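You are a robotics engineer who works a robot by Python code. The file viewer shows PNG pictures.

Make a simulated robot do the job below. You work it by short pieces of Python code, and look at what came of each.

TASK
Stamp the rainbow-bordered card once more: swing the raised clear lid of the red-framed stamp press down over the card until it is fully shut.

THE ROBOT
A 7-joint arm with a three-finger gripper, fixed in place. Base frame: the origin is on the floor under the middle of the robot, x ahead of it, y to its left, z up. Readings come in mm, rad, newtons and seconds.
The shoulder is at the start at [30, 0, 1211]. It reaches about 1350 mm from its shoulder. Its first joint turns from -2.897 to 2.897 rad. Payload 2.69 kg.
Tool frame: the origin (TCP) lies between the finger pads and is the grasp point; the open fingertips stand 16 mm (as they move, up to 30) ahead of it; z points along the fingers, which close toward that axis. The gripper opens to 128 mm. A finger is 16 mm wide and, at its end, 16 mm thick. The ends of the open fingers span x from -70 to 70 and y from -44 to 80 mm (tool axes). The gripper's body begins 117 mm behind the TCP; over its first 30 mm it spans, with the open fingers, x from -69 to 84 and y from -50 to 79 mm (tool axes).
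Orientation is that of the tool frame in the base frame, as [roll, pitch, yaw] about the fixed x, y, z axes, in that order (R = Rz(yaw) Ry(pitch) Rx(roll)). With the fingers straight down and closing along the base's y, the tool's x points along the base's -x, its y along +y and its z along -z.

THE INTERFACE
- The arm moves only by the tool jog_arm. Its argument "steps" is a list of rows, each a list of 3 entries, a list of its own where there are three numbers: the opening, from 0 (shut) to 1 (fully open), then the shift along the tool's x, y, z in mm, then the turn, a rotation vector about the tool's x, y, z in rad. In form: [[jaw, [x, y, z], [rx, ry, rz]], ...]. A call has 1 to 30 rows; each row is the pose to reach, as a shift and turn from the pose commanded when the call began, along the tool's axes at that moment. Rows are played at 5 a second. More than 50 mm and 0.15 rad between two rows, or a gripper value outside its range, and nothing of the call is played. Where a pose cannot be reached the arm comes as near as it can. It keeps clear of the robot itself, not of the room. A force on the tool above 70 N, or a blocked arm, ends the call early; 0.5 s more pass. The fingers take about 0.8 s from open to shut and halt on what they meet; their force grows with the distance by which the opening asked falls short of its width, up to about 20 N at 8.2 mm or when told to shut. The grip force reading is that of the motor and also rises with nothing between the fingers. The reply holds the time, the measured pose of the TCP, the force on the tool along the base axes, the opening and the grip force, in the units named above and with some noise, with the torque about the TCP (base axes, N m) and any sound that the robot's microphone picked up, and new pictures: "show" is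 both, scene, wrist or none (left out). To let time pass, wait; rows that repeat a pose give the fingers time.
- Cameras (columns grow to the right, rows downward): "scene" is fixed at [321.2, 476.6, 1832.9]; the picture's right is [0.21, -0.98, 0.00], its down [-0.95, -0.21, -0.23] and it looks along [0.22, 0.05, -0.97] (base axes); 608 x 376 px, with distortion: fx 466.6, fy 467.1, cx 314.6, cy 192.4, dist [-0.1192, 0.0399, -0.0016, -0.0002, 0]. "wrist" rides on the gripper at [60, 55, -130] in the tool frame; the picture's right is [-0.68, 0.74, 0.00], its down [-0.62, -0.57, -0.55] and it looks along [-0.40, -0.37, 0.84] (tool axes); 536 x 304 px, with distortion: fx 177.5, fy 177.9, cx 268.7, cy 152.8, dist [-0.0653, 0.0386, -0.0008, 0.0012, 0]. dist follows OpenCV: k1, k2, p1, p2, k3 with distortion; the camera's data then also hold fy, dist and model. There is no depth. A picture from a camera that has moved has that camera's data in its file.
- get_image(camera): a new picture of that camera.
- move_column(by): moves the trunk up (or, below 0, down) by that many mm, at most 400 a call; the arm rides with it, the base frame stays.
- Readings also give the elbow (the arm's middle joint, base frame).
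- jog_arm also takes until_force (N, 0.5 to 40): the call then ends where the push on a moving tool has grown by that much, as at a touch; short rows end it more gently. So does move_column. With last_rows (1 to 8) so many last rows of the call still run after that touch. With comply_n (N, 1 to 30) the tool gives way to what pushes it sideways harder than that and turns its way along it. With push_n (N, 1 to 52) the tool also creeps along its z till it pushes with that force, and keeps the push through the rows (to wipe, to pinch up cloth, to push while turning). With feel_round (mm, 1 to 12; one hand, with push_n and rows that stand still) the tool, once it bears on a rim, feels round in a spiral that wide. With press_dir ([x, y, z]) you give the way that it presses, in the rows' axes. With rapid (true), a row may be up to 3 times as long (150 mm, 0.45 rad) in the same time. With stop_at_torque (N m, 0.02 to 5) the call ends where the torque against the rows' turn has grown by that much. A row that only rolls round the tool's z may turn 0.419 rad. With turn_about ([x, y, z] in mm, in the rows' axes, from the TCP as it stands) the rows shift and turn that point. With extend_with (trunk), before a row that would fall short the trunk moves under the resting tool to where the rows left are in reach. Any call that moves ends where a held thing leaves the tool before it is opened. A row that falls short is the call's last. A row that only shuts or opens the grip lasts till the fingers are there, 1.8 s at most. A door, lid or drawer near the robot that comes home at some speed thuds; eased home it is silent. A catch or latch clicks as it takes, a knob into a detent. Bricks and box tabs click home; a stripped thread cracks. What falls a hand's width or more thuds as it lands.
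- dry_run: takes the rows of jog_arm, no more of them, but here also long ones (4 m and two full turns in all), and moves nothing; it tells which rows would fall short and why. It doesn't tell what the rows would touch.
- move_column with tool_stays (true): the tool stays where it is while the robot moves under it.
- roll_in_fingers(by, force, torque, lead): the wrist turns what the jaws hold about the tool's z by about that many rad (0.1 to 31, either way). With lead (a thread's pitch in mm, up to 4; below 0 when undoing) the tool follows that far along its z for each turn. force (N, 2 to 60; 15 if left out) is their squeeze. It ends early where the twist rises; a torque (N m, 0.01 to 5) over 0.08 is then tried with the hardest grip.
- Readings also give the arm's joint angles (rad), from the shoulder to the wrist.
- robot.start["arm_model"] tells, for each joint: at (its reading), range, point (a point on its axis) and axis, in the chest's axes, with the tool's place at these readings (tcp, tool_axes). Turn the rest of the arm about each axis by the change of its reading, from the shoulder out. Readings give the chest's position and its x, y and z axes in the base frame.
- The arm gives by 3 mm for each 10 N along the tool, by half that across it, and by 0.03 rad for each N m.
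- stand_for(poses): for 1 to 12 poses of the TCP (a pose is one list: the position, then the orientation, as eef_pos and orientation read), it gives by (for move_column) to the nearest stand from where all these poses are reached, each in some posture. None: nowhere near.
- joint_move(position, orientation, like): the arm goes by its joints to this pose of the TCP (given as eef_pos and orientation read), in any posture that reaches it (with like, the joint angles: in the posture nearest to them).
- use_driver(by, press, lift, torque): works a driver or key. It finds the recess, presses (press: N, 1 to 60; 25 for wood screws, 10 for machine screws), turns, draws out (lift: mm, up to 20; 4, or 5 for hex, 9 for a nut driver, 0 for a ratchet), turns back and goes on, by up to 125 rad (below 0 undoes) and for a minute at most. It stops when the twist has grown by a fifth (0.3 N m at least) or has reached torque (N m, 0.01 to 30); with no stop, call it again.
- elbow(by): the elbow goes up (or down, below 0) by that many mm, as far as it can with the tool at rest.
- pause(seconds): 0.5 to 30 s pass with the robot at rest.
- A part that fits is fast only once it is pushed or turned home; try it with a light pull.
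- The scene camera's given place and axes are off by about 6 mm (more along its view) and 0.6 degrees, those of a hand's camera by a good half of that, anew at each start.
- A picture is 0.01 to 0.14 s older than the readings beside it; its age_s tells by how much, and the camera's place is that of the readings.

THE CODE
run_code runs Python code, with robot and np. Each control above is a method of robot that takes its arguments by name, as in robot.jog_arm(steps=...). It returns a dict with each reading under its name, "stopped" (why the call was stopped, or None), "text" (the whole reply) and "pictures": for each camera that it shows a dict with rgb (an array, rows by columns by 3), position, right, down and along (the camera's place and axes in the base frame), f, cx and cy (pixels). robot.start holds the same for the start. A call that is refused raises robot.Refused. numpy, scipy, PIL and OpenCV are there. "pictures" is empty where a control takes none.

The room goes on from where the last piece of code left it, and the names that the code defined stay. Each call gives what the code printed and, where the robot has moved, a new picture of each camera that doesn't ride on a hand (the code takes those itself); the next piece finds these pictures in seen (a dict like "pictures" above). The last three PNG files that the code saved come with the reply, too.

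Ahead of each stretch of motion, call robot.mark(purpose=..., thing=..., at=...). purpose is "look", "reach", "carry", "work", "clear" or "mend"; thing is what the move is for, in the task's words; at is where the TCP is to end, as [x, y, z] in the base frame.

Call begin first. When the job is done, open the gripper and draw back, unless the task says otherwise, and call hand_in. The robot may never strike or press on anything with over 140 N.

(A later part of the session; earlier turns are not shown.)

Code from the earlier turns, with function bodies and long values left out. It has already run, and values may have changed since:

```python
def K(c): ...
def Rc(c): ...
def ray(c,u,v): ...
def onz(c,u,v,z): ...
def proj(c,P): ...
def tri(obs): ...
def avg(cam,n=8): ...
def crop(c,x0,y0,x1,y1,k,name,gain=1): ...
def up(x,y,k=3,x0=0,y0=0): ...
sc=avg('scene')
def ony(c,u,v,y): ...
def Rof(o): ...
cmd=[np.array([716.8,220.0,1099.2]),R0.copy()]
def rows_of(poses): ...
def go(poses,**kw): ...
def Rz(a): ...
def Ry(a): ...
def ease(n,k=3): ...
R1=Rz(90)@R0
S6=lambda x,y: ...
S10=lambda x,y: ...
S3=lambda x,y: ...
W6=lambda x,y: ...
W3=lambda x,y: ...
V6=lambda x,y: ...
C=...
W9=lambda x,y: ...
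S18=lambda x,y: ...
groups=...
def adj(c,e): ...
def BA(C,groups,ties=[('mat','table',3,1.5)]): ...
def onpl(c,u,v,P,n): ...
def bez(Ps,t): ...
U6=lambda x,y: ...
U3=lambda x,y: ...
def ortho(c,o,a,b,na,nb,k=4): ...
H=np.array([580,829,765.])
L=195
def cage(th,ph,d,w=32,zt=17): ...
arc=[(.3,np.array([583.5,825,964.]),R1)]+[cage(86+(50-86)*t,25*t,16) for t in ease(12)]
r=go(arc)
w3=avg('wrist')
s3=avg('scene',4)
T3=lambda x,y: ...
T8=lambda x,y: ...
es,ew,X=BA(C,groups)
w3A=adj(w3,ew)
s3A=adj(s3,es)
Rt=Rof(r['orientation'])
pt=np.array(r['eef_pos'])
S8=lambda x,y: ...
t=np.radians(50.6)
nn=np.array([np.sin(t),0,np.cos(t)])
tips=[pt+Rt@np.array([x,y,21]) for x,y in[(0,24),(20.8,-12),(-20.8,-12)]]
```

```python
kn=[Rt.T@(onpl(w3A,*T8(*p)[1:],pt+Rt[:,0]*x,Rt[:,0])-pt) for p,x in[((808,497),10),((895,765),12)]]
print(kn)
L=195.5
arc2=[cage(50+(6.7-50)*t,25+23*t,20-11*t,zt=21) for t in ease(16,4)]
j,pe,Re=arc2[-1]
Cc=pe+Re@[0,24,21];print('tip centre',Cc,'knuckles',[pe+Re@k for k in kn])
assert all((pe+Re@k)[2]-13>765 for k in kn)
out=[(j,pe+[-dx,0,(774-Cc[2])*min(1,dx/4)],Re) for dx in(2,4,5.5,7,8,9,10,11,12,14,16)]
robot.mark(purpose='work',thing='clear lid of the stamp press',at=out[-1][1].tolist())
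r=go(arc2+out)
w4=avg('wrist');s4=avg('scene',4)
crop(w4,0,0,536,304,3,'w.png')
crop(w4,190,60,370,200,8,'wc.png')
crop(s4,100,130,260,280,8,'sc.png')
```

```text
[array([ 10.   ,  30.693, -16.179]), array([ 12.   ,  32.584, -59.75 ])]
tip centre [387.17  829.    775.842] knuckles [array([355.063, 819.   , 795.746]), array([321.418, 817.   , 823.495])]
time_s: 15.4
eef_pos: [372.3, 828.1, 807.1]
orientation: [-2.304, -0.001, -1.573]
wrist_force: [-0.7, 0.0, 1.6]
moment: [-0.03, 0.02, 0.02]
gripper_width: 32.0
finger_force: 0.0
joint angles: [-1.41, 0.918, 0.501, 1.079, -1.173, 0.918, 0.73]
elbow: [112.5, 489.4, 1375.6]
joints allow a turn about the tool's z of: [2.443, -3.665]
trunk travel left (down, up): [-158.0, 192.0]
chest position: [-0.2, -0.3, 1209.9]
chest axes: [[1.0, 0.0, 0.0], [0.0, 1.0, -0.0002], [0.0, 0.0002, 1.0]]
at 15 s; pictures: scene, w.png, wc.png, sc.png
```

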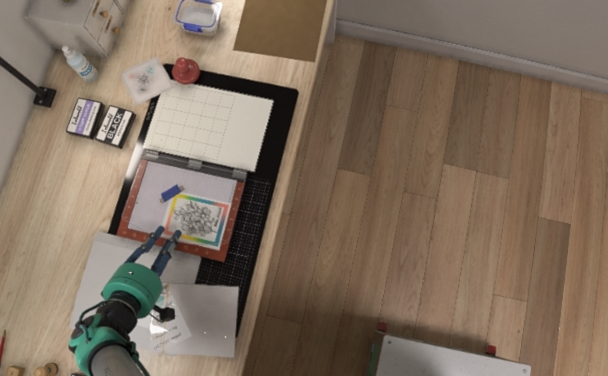

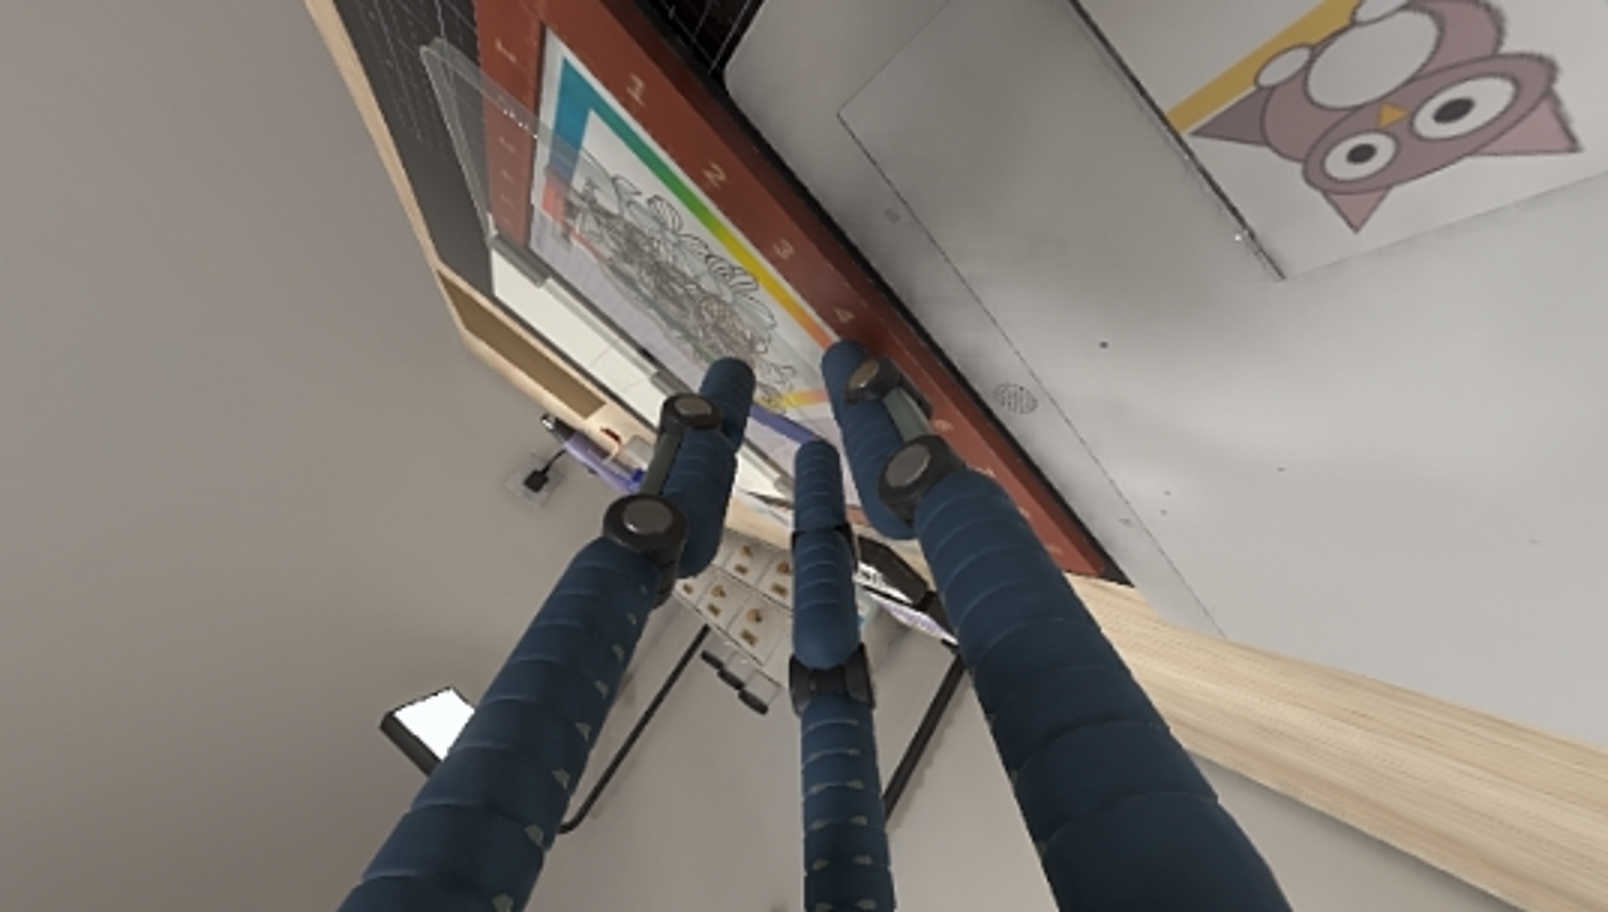

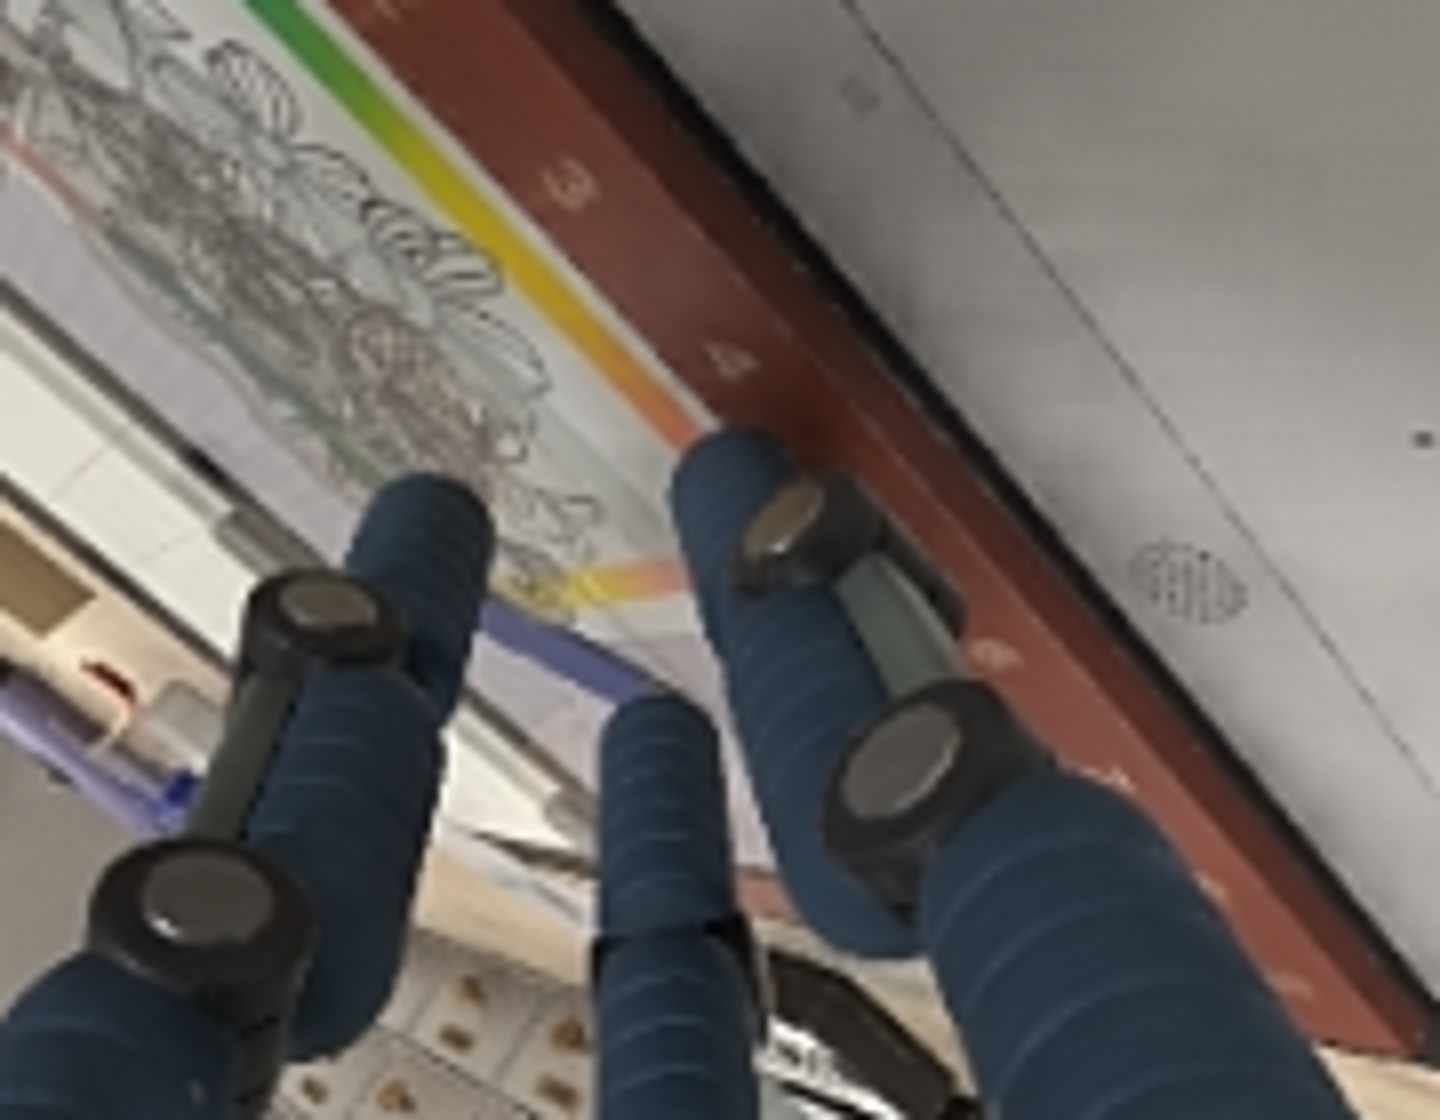

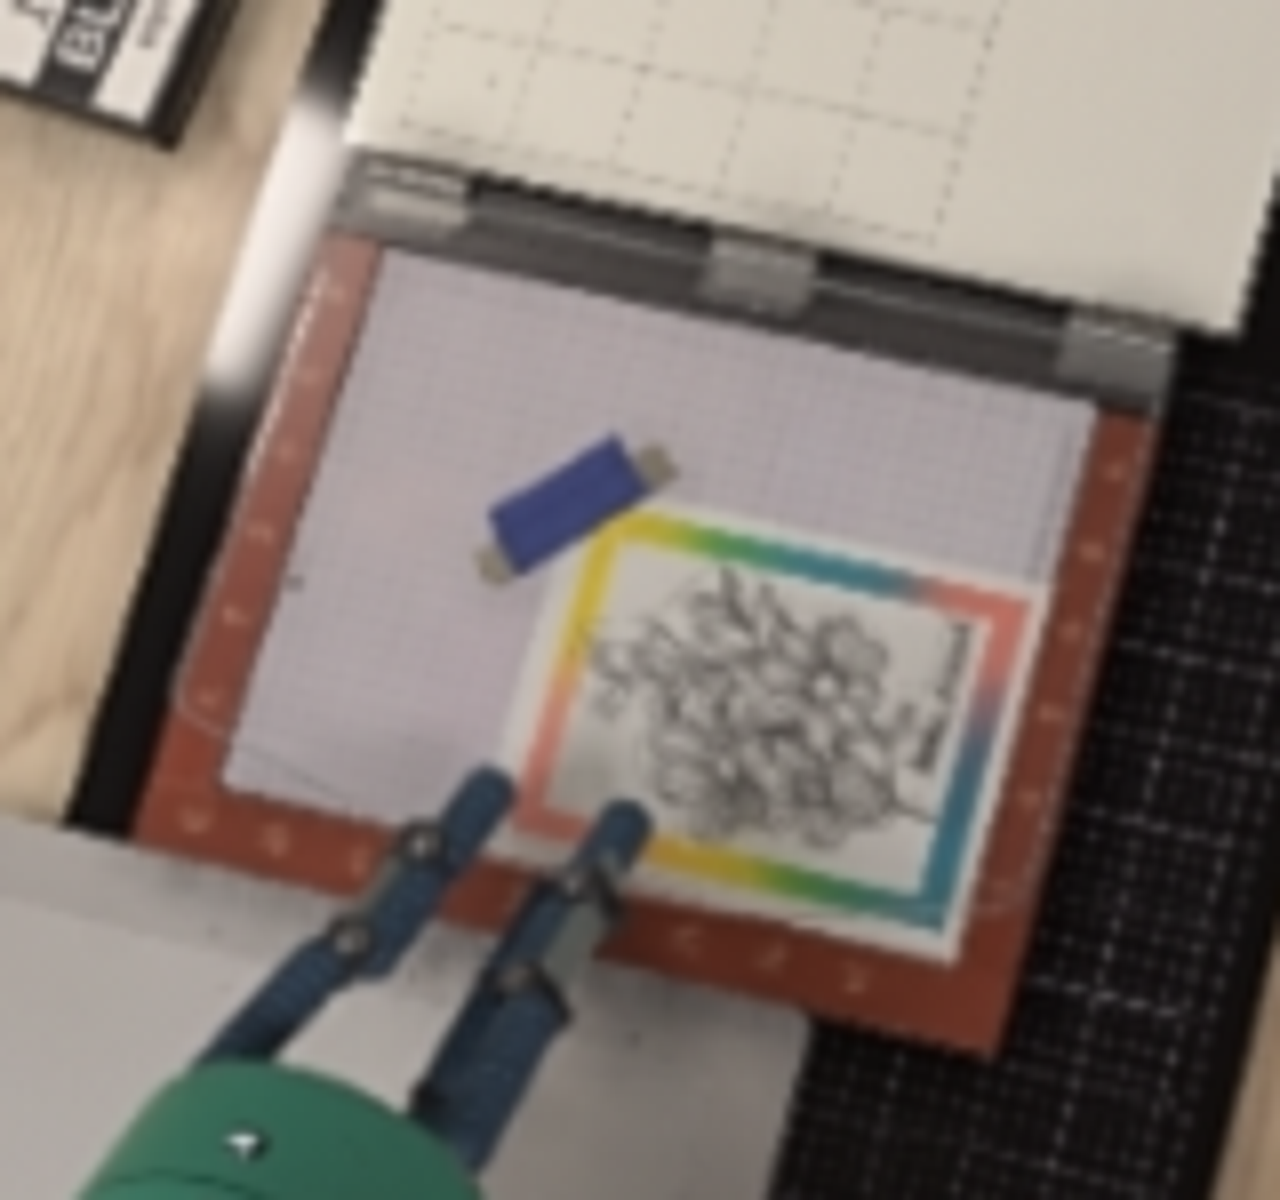

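```python
Q3=lambda x,y:(w4,*up(x,y));Q8=lambda x,y:(w4,*up(x,y,8,190,60))
for k,p in dict(rbFR=Q3(561,53),spot=Q8(1188,583),spot2=Q3(1126,522),spot3=Q8(860,95),spot4=Q8(1422,438),sp5=Q3(1167,493),sp6=Q3(1163,512)).items(): C[k].append(p)
C['redFRi']=[S6(776,899),W6(793,45),Q3(541,20)];groups['red'].append('redFRi')
C['n3']=[S6(574,880),W6(920,225),Q8(572,185)];C['n4']=[S6(514,864),W6(950,290),Q8(732,358)];groups['red']+=['n3','n4']
es,ew,X=BA(C,groups)
w4A=adj(w4,ew);s4A=adj(s4,es)
print('corner',ony(w4A,*Q3(441,38)[1:],699),ony(w4A,*Q3(420,50)[1:],699),tri([(w4A,*Q3(428,44)[1:]),(s4A,*S8(1030,903))]))
for p in[(560,410),(675,520),(535,440),(660,555)]:
    d=ray(w4A,*Q8(*p)[1:]);o=w4A['position']
    print(p,[(o+d*(x-o[0])/d[0]).round(1) for x in(380,384,388)])
for p in[(240,745),(360,808),(550,868),(790,915)]: print([onz(s4A,*S8(*p),z).round(1) for z in(770,785)])
Rt=Rof(r['orientation']);pt=np.array(r['eef_pos'])
for p in[(772,458),(738,492)]:
    P=onpl(w4A,*Q8(*p)[1:],pt+Rt[:,0]*1,Rt[:,0]);print(P,Rt.T@(P-pt))
crop(w4,120,0,300,150,8,'wc.png',1.3)
```

```text
cost 80.68795895890787 [-2.6    2.087  0.575  0.001 -0.001  0.009] [ 5.129  1.069  3.614  0.002  0.001 -0.005]
{'table': (np.float64(751.0), np.float64(1.2)), 'mat': (np.float64(754.5), np.float64(0.7)), 'card': (np.float64(762.6), np.float64(0.9)), 'red': (np.float64(763.8), np.float64(0.7)), 'h': (np.float64(768.9), np.float64(2.5)), 'lid': (np.float64(934.4), np.float64(2.1))}
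brown1 [903.5 608.7 750.8] [[0.3, 0.3], [0.2, 0.0], [-0.2, -0.1], [0.4, 0.1]]
brown2 [891.2 823.3 750.9] [[-0.2, -0.3], [0.2, -0.1], [-0.2, -1.2], [-0.0, 0.3]]
paperFR [775.5 685.4 754.6] [[-0.3, -0.0], [-0.2, -0.0], [-0.5, -0.2], [0.9, 0.1]]
paperNR [584.2 685.4 754.3] [[-0.6, -0.0], [-0.1, 0.6], [-0.1, -0.4]]
rbFR [390.2 720.8 762.4] [[0.3, 0.5], [-0.2, -0.9], [0.1, 0.3]]
rbBR [492.6 721.4 762.9] [[0.6, -0.4], [0.1, 0.3], [0.3, -0.2]]
rbFL [391.7 855.6 762.5] [[-0.1, 0.0], [0.0, 0.3], [-0.3, -0.5], [0.1, 0.1]]
redBR [552.8 698.6 764.1] [[-0.3, 0.0], [-0.1, 1.5], [-0.9, -0.1], [0.6, -0.3]]
redBRi [552.2 717.6 764. ] [[-0.1, 0.1], [-0.2, 0.8], [-0.4, -0.6], [0.8, 0.0]]
redBL [554.1 963.4 763.7] [[0.2, -0.0], [0.2, 0.1]]
redBLi [553.  943.7 763.7] [[0.4, 0.0], [0.3, 0.4]]
hR [575.4 716.2 768.9] [[0.2, -0.1], [-0.2, 0.4], [0.3, -0.2]]
hM [574.9 826.7 768.9] [[0.4, 0.1], [-0.2, 0.9], [0.4, -0.1]]
hL [573.9 935.3 768.8] [[0.5, 0.1], [0.3, 0.6]]
lidR [579.1 699.6 934.1] [[-0.8, -0.1], [-0.4, 2.0], [0.1, -0.3]]
lidL [578.1 954.1 934.6] [[-0.3, 0.4], [-1.5, -0.0]]
inkA [ 568.  1024.6  750.9] [[0.2, -0.0], [0.2, 0.1]]
inkB [ 662.7 1016.4  750.9] [[0.2, -0.2], [0.6, 0.1]]
matFR [814.2 631.5 754.5] [[-0.1, 0.2], [-0.2, 0.1]]
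spot [347.6 870.3 754.5] [[0.3, 0.8], [-0.0, 0.6], [0.5, -3.1], [-0.6, 0.5], [0.2, -0.1]]
spot2 [341.8 935.4 754.8] [[-0.2, 0.2], [-0.1, 0.6], [-0.3, -0.2], [0.1, -0.1], [-0.0, 0.0]]
spot3 [341.3 803.6 754.9] [[0.4, -0.3], [0.0, -0.0], [0.1, -0.0]]
spot4 [313.1 854.9 754.4] [[0.2, 0.1], [0.3, 0.3], [-0.0, -0.0]]
brown3 [1180.6  621.4  751.7] [[-0.0, 0.3], [0.1, -1.4], [0.3, 0.3]]
brown4 [1171.2  839.3  750.9] [[0.0, 0.2], [0.1, -0.3], [-0.5, 0.4]]
redFL [361.4 966.9 763.6] [[-1.2, -0.1], [0.0, -0.6], [-0.2, 0.1]]
redFLi [384.6 944.6 763.6] [[-0.6, -0.8], [-0.1, -0.7], [-0.0, 0.0]]
dot [448.4 940.2 762.5] [[-0.1, -0.4], [-0.1, -0.6], [0.1, 0.2]]
magA [513.9 860.9 755.5] [[-0.4, 0.0], [-0.2, -0.1]]
magB [480.6 892.4 758.5] [[-0.9, -0.1], [-0.2, -0.3]]
sp5 [321.4 916.3 754.4] [[-0.1, -0.7], [-0.1, 0.1], [0.2, 0.1]]
sp6 [326.7 927.6 754.5] [[-0.3, -0.5], [-0.2, -0.0], [0.2, 0.4]]
redFRi [383.5 715.9 764. ] [[0.1, -0.0], [-0.1, -0.4], [0.1, 0.1]]
n3 [372.6 793.6 763.8] [[0.5, 0.0], [0.1, 0.0], [0.1, 0.1]]
n4 [372.8 819.3 763.6] [[0.0, 0.1], [-0.3, -0.4], [0.0, 0.2]]
corner [402.413 699.    777.604] [401.259 699.    784.372] (array([403.162, 696.771, 780.428]), [array([-1.3, -2.1]), array([-0.4, -0.4])])
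(560, 410) [array([380. , 809.2, 779.6]), array([384. , 810.1, 777.6]), array([388. , 811.1, 775.6])]
(675, 520) [array([380. , 827.7, 779. ]), array([384. , 829.2, 777.1]), array([388. , 830.7, 775.1])]
(535, 440) [array([380. , 809. , 784.3]), array([384. , 810. , 782.4]), array([388. , 811. , 780.6])]
(660, 555) [array([380. , 828.7, 783.5]), array([384. , 830.2, 781.7]), array([388. , 831.8, 779.8])]
[array([394.4, 937.7, 770. ]), array([393.3, 931.2, 785. ])]
[array([384.9, 896.9, 770. ]), array([384., 891., 785.])]
[array([381.1, 836.8, 770. ]), array([380.2, 831.8, 785. ])]
[array([384.2, 764.6, 770. ]), array([383.2, 760.6, 785. ])]
[365.437 827.081 772.85 ] [ 1.    30.041 17.825]
[367.757 827.08  777.405] [ 1.    25.104 16.501]
at 15 s; pictures: wc.png
```

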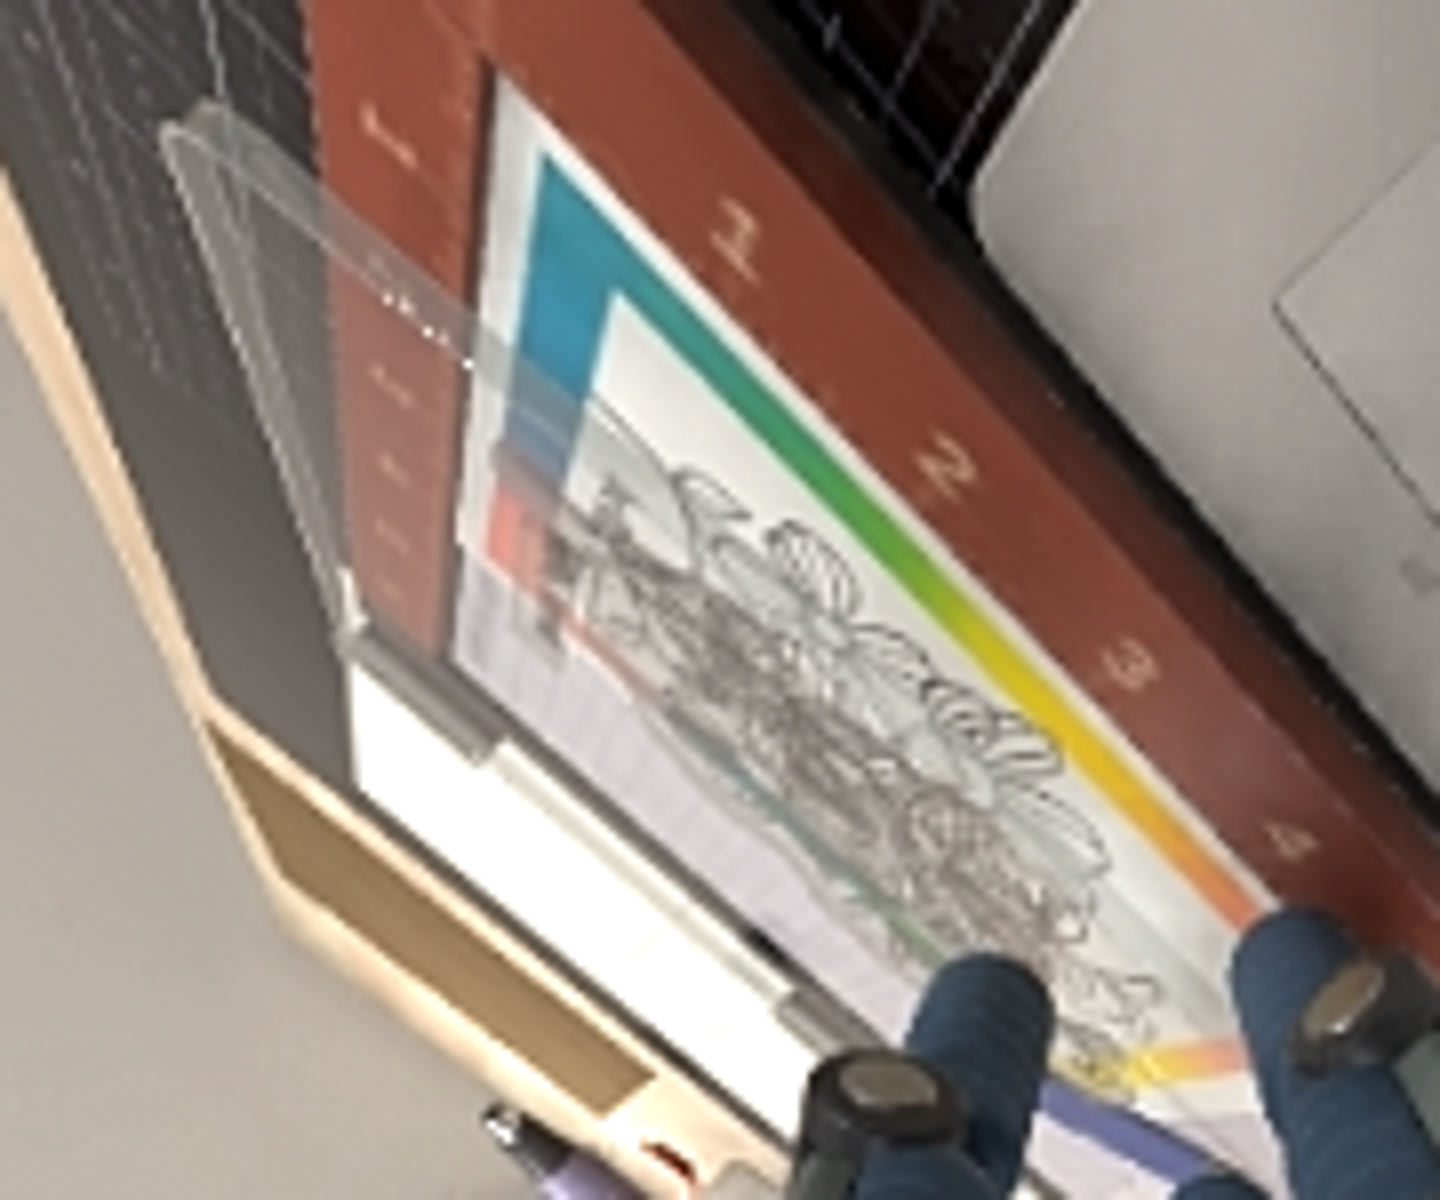

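```python
p0=cmd[0].copy()
out2=[(.25,p0+[-dx,0,0],Re) for dx in(1,2,3,4,5,6,7,8,9,10,11)]
robot.mark(purpose='work',thing='clear lid of the stamp press',at=out2[-1][1].tolist())
r=go(out2)
w5=avg('wrist');s5=avg('scene',4)
crop(w5,110,0,340,170,7,'wc.png',1.3)
crop(s5,100,130,260,280,8,'sc.png')
```

```text
time_s: 19.0
eef_pos: [363.8, 828.2, 808.0]
orientation: [-2.308, -0.001, -1.573]
wrist_force: [0.0, 0.3, 1.1]
moment: [-0.01, -0.01, -0.01]
gripper_width: 32.0
finger_force: 0.0
joint angles: [-1.419, 0.916, 0.503, 1.08, -1.166, 0.922, 0.731]
elbow: [104.1, 493.0, 1376.1]
out of reach, approached as far as the arm can: row 11 (row 11: the arm would meet the robot's body; short by 3.0 mm and 0.0 rad)
joints allow a turn about the tool's z of: [2.094, 0.0]
trunk travel left (down, up): [-158.0, 192.0]
chest position: [-0.2, -0.3, 1209.9]
chest axes: [[1.0, 0.0, 0.0], [0.0, 1.0, -0.0002], [0.0, 0.0002, 1.0]]
heard: thud
at 19 s; pictures: scene, wc.png, sc.png
```

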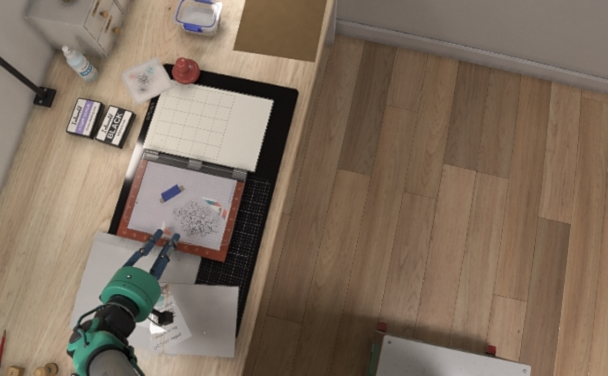

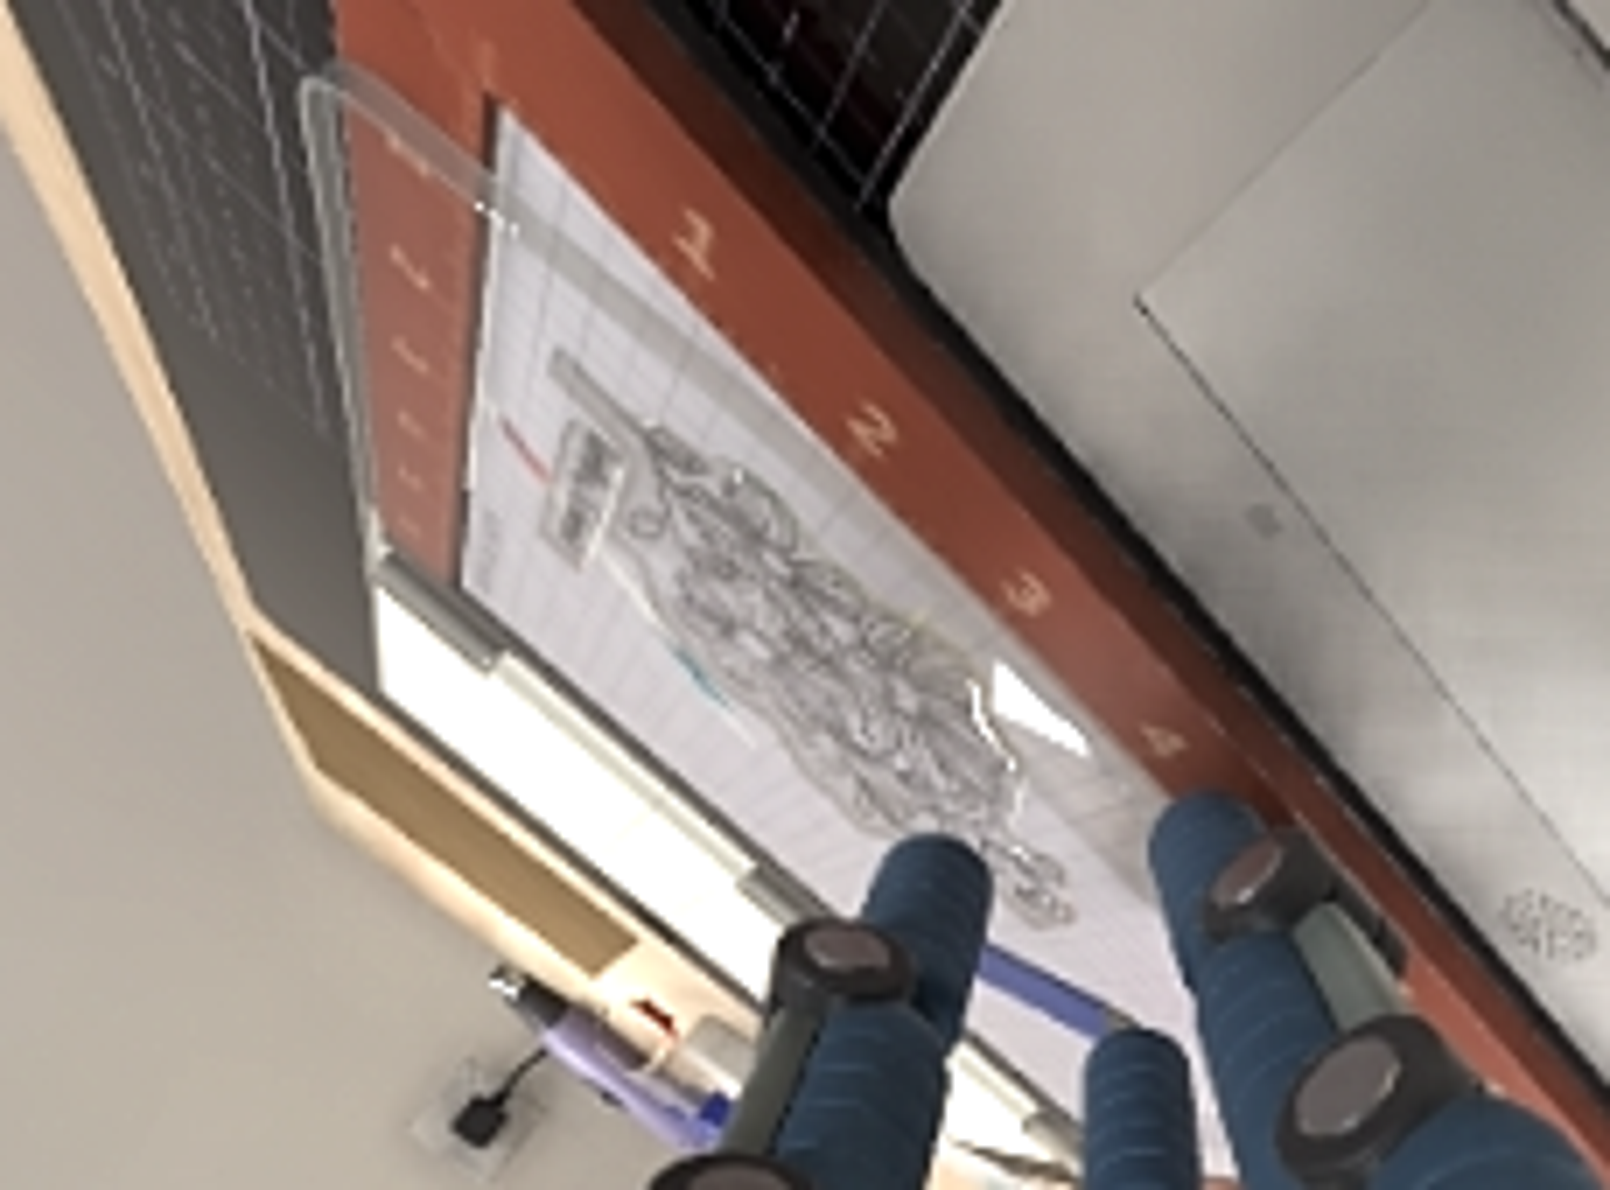

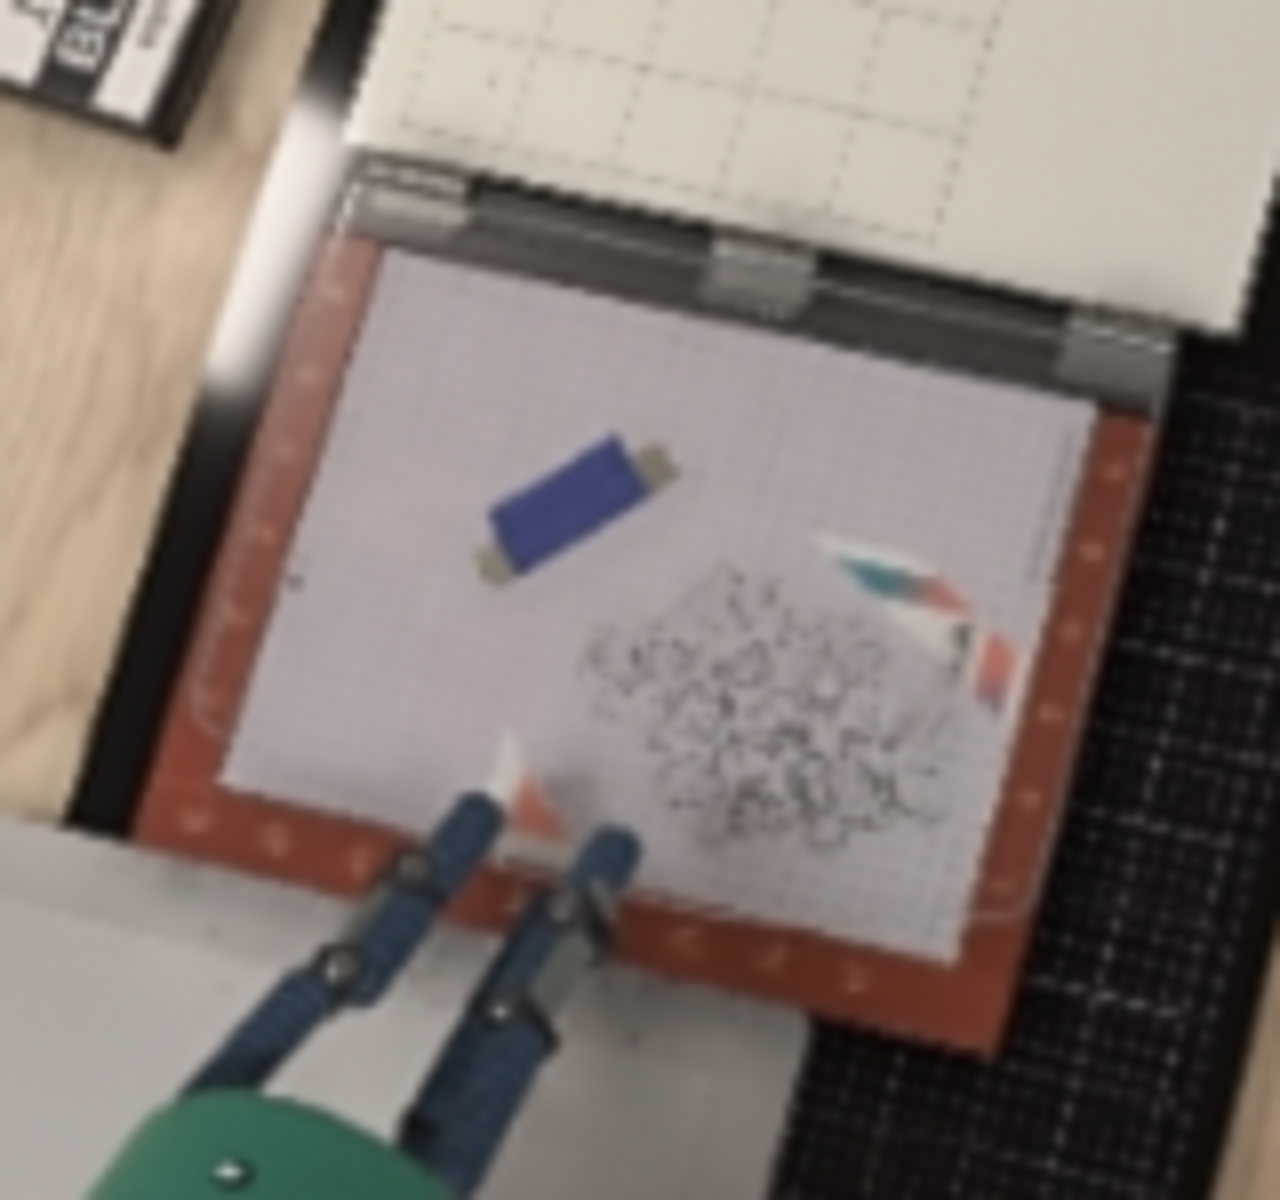

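```python
w5A=adj(w5,ew);s5A=adj(s5,es)
Y7=lambda x,y:up(x,y,7,110,0)
print('frame edge',[onz(w5A,*Y7(*p),763.8).round(1) for p in[(333,10),(347,150),(360,350),(372,500)]])
for yy in(696,698):
    print('lid top side',[ony(w5A,*Y7(*p),yy).round(1) for p in[(301,110),(318,220),(338,340),(358,460),(372,545)]])
    print('lid low side',[ony(w5A,*Y7(*p),yy).round(1) for p in[(330,110),(342,220)]])
    print('before top side',[ony(w4A,*up(*p,8,120,0),yy).round(1) for p in[(165,160),(220,310),(280,470),(335,615)]])
w5b=avg('wrist',16);s5b=avg('scene',8)
crop(w5b,140,0,210,100,13,'wc.png',1.4)
crop(s5b,100,130,260,280,6,'sc.png')
print(robot.get_image(camera='scene')['text'])
```

```text
frame edge [array([399.5, 696.2, 763.8]), array([424.3, 695.9, 763.8]), array([480. , 694.7, 763.8]), array([548.7, 694.2, 763.8])]
lid top side [array([411. , 696. , 770.3]), array([433.4, 696. , 770.2]), array([467.2, 696. , 769.6]), array([516.4, 696. , 768.4]), array([566.9, 696. , 767.1])]
lid low side [array([414.7, 696. , 765.9]), array([437.6, 696. , 766.1])]
before top side [array([411.2, 696. , 782.1]), array([440. , 696. , 779.8]), array([487.7, 696. , 775.6]), array([561.3, 696. , 768.6])]
lid top side [array([406.5, 698. , 772.4]), array([428.3, 698. , 772.3]), array([461.2, 698. , 771.6]), array([509.2, 698. , 770.4]), array([558.4, 698. , 769.2])]
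lid low side [array([410., 698., 768.]), array([432.4, 698. , 768.2])]
before top side [array([406.8, 698. , 783.8]), array([434.8, 698. , 781.6]), array([481.4, 698. , 777.4]), array([553.1, 698. , 770.6])]
taken
at 19 s; pictures: wc.png, sc.png
```

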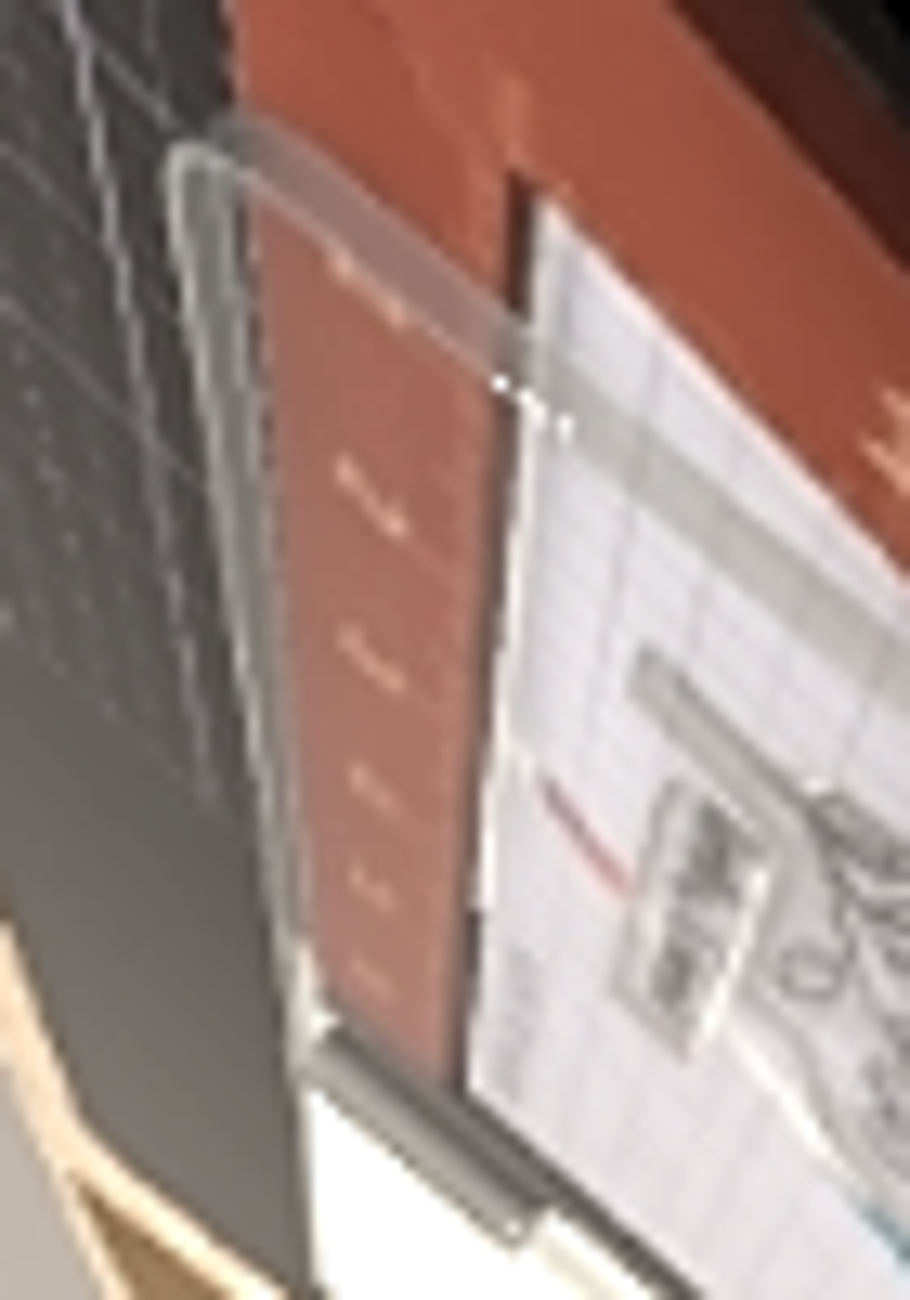

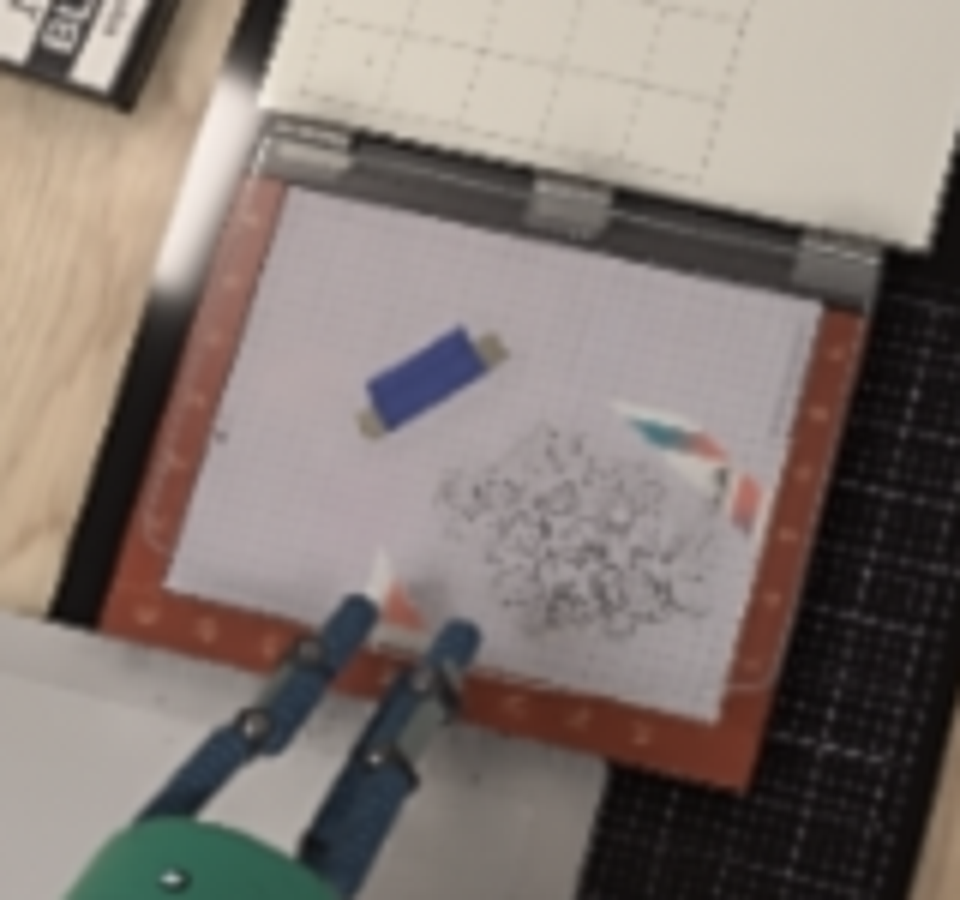

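```python
from scipy.ndimage import map_coordinates
im=w5b['rgb'].astype(float);lum=im.mean(2);red=im[...,0]-im[...,1]
def edge(img,a,b,sign,hw=1.6):
    a=np.array(up(*a,13,140,0));b=np.array(up(*b,13,140,0));pts=[]
    for v in range(int(np.ceil(a[1])),int(b[1])+1):
        u0=a[0]+(b[0]-a[0])*(v-a[1])/(b[1]-a[1]);us=u0+np.arange(-hw,hw,.05)
        p=map_coordinates(img,[np.full_like(us,v),us],order=3);g=np.clip(sign*np.gradient(p),0,None)**2
        pts.append(((us*g).sum()/g.sum(),v))
    D=np.array([ray(w5A,*p) for p in pts]);n=np.linalg.svd(D)[2][-1]
    return n*np.sign(n[2]),np.std(D@n)*177
nl=edge(lum,(170,230),(275,900),1);no=edge(red,(226,20),(303,880),1,2.2);ni=edge(im[...,0],(508,200),(444,1030),-1);nf=edge(lum,(535,230),(470,1050),1)
print(nl,no,ni,nf)
for nm,q in dict(outer=no,inner=ni,floor=nf).items():
    d=np.cross(q[0],[0,0,1]);d/=np.linalg.norm(d);d*=np.sign(d[0])
    print(nm,'yaw',np.degrees(np.arctan2(d[1],d[0])),'lid angle',np.degrees(np.arctan((nl[0]@d)/nl[0][2])))
```

```text
(array([ 0.004, -0.705,  0.709]), np.float64(0.10974652865953095)) (array([-0.006, -0.744,  0.668]), np.float64(0.07935635646229815)) (array([-0.006, -0.824,  0.567]), np.float64(0.20687913068505695)) (array([-0.   , -0.828,  0.561]), np.float64(0.19851703407606544))
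outer yaw -0.4501859596497631 lid angle 0.7312637645471777
inner yaw -0.38555544112682577 lid angle 0.6670414333856659
floor yaw -0.03169734673057922 lid angle 0.3153798718571687
at 19 s; pictures: none, as the robot has not moved
```

```python
cmd[:]=[np.array(r['eef_pos']),Rof(r['orientation'])]
p0=cmd[0].copy();Pp=np.array([442,800,814.])
hop=[(.25,bez([p0,p0+[2,0,36],Pp+[-15,5,30],Pp],t),Ry(-48*(1-t))@R1) for t in ease(9,2)]
for j,p,R in hop: print(p,(p+R@[0,24,21]).round(1))
d=robot.dry_run(steps=rows_of(hop));print(d['text'])
if 'every row is in reach' in d['text']:
    robot.mark(purpose='reach',thing='top of the clear lid, over the card',at=Pp.tolist())
    r=go(hop)
    w6=avg('wrist',4);crop(w6,0,0,536,304,3,'w.png')
```

```text
[364.843 827.938 814.33 ] [362.7 827.9 782.5]
[370.474 826.026 824.493] [365.  826.  793.1]
[379.802 822.667 831.386] [371.1 822.7 800.7]
[391.593 818.345 835.081] [379.7 818.3 805.5]
[404.61  813.546 835.646] [389.7 813.5 807.4]
[417.619 808.756 833.153] [399.9 808.8 806.7]
[429.385 804.459 827.671] [409.  804.5 803.2]
[438.672 801.141 819.272] [415.8 801.1 797. ]
[442. 800. 814.] [418. 800. 793.]
every row is in reach
time_s: 21.3
eef_pos: [442.2, 799.5, 812.6]
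orientation: [-3.136, -0.002, -1.566]
wrist_force: [-1.0, 0.0, 0.1]
moment: [-0.04, -0.04, 0.0]
gripper_width: 31.6
finger_force: 0.0
joint angles: [-1.096, 0.965, 0.281, 1.089, -0.005, 0.808, -0.476]
elbow: [260.6, 447.7, 1412.9]
joints allow a turn about the tool's z of: [3.491, -2.443]
trunk travel left (down, up): [-158.0, 192.0]
chest position: [-0.4, -0.3, 1209.9]
chest axes: [[1.0, 0.0, 0.0001], [0.0, 1.0, -0.0002], [-0.0001, 0.0002, 1.0]]
at 21 s; pictures: scene, w.png
```

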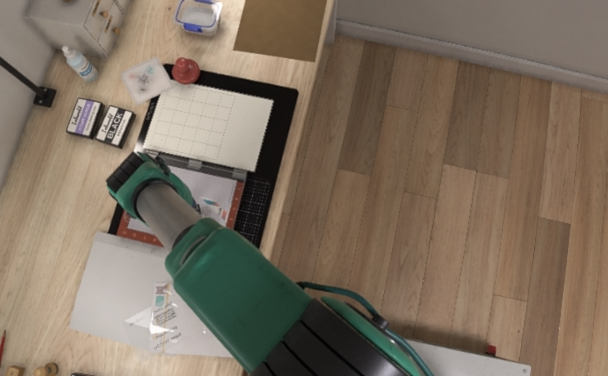

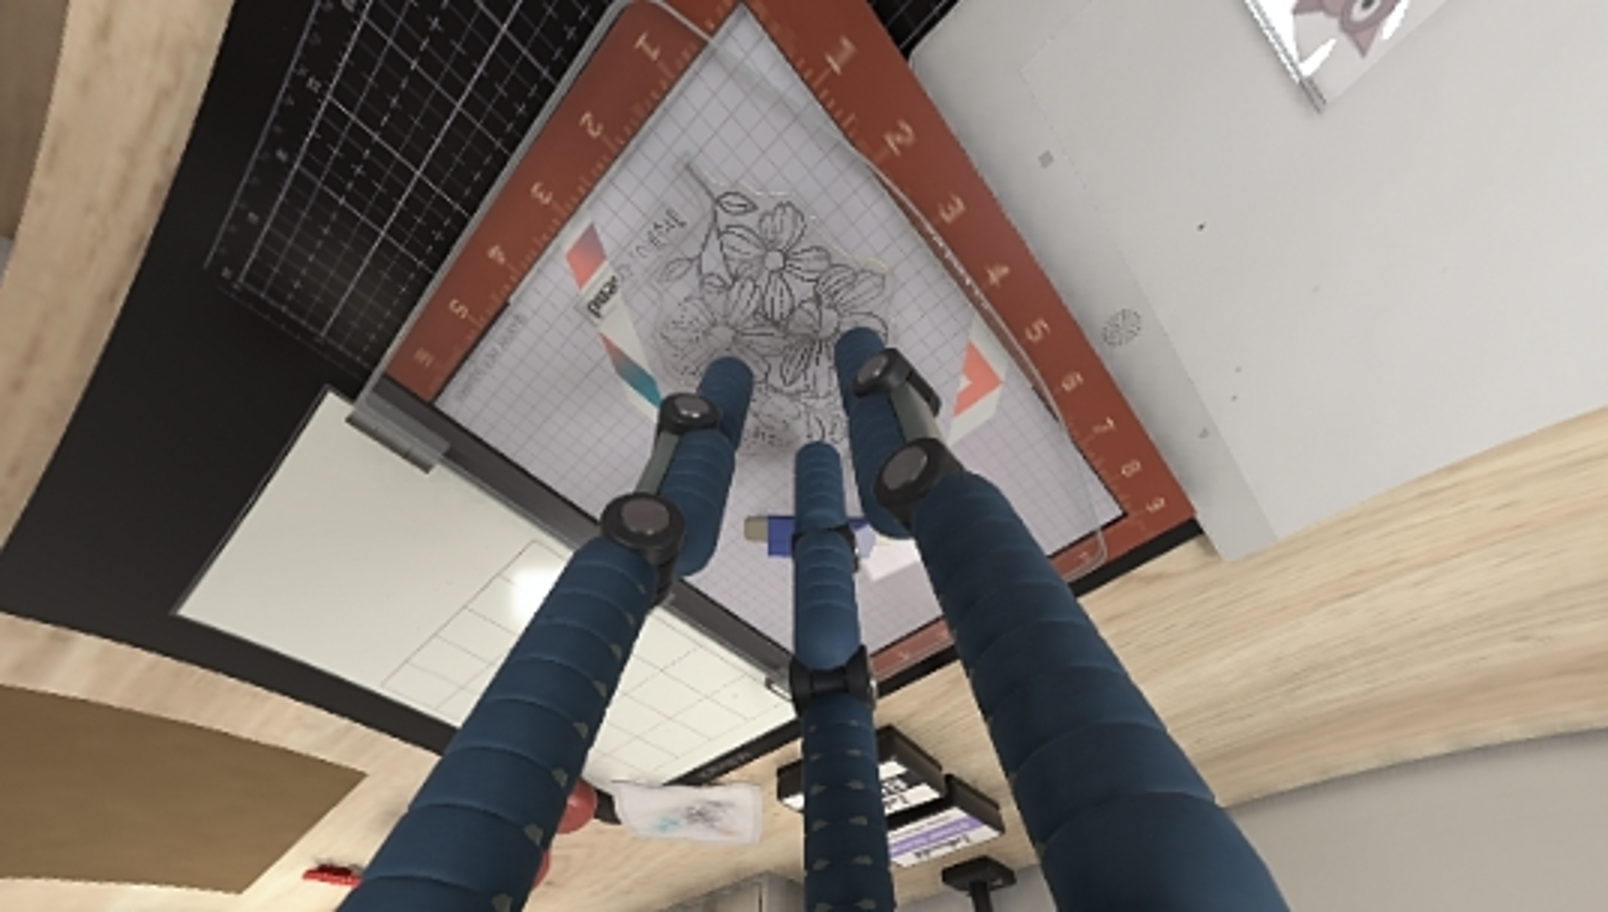

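```python
robot.mark(purpose='work',thing='clear lid of the stamp press',at=[442,800,800])
r=go([(.25,Pp-[0,0,dz],R1) for dz in(3,6,8,10,11.5,13,14.5,16,17.5,19)],until_force=5)
w7=avg('wrist',4);crop(w7,0,0,536,304,3,'w.png')
```

```text
time_s: 23.3
eef_pos: [443.4, 801.2, 802.3]
orientation: [-3.136, -0.002, -1.566]
wrist_force: [0.7, -0.5, 1.4]
moment: [0.04, 0.01, -0.03]
gripper_width: 31.6
finger_force: 0.1
joint angles: [-1.096, 0.979, 0.284, 1.079, -0.005, 0.799, -0.475]
elbow: [257.5, 446.2, 1406.4]
joints allow a turn about the tool's z of: [3.491, -2.443]
trunk travel left (down, up): [-158.0, 192.0]
chest position: [-0.1, -0.3, 1209.9]
chest axes: [[1.0, 0.0, -0.0001], [0.0, 1.0, -0.0002], [0.0001, 0.0002, 1.0]]
stopped in row 8: the force on the tool changed by as much as was asked; the commanded pose now lies on the row's line, as far along as the tool got
at 23 s; pictures: scene, w.png
```

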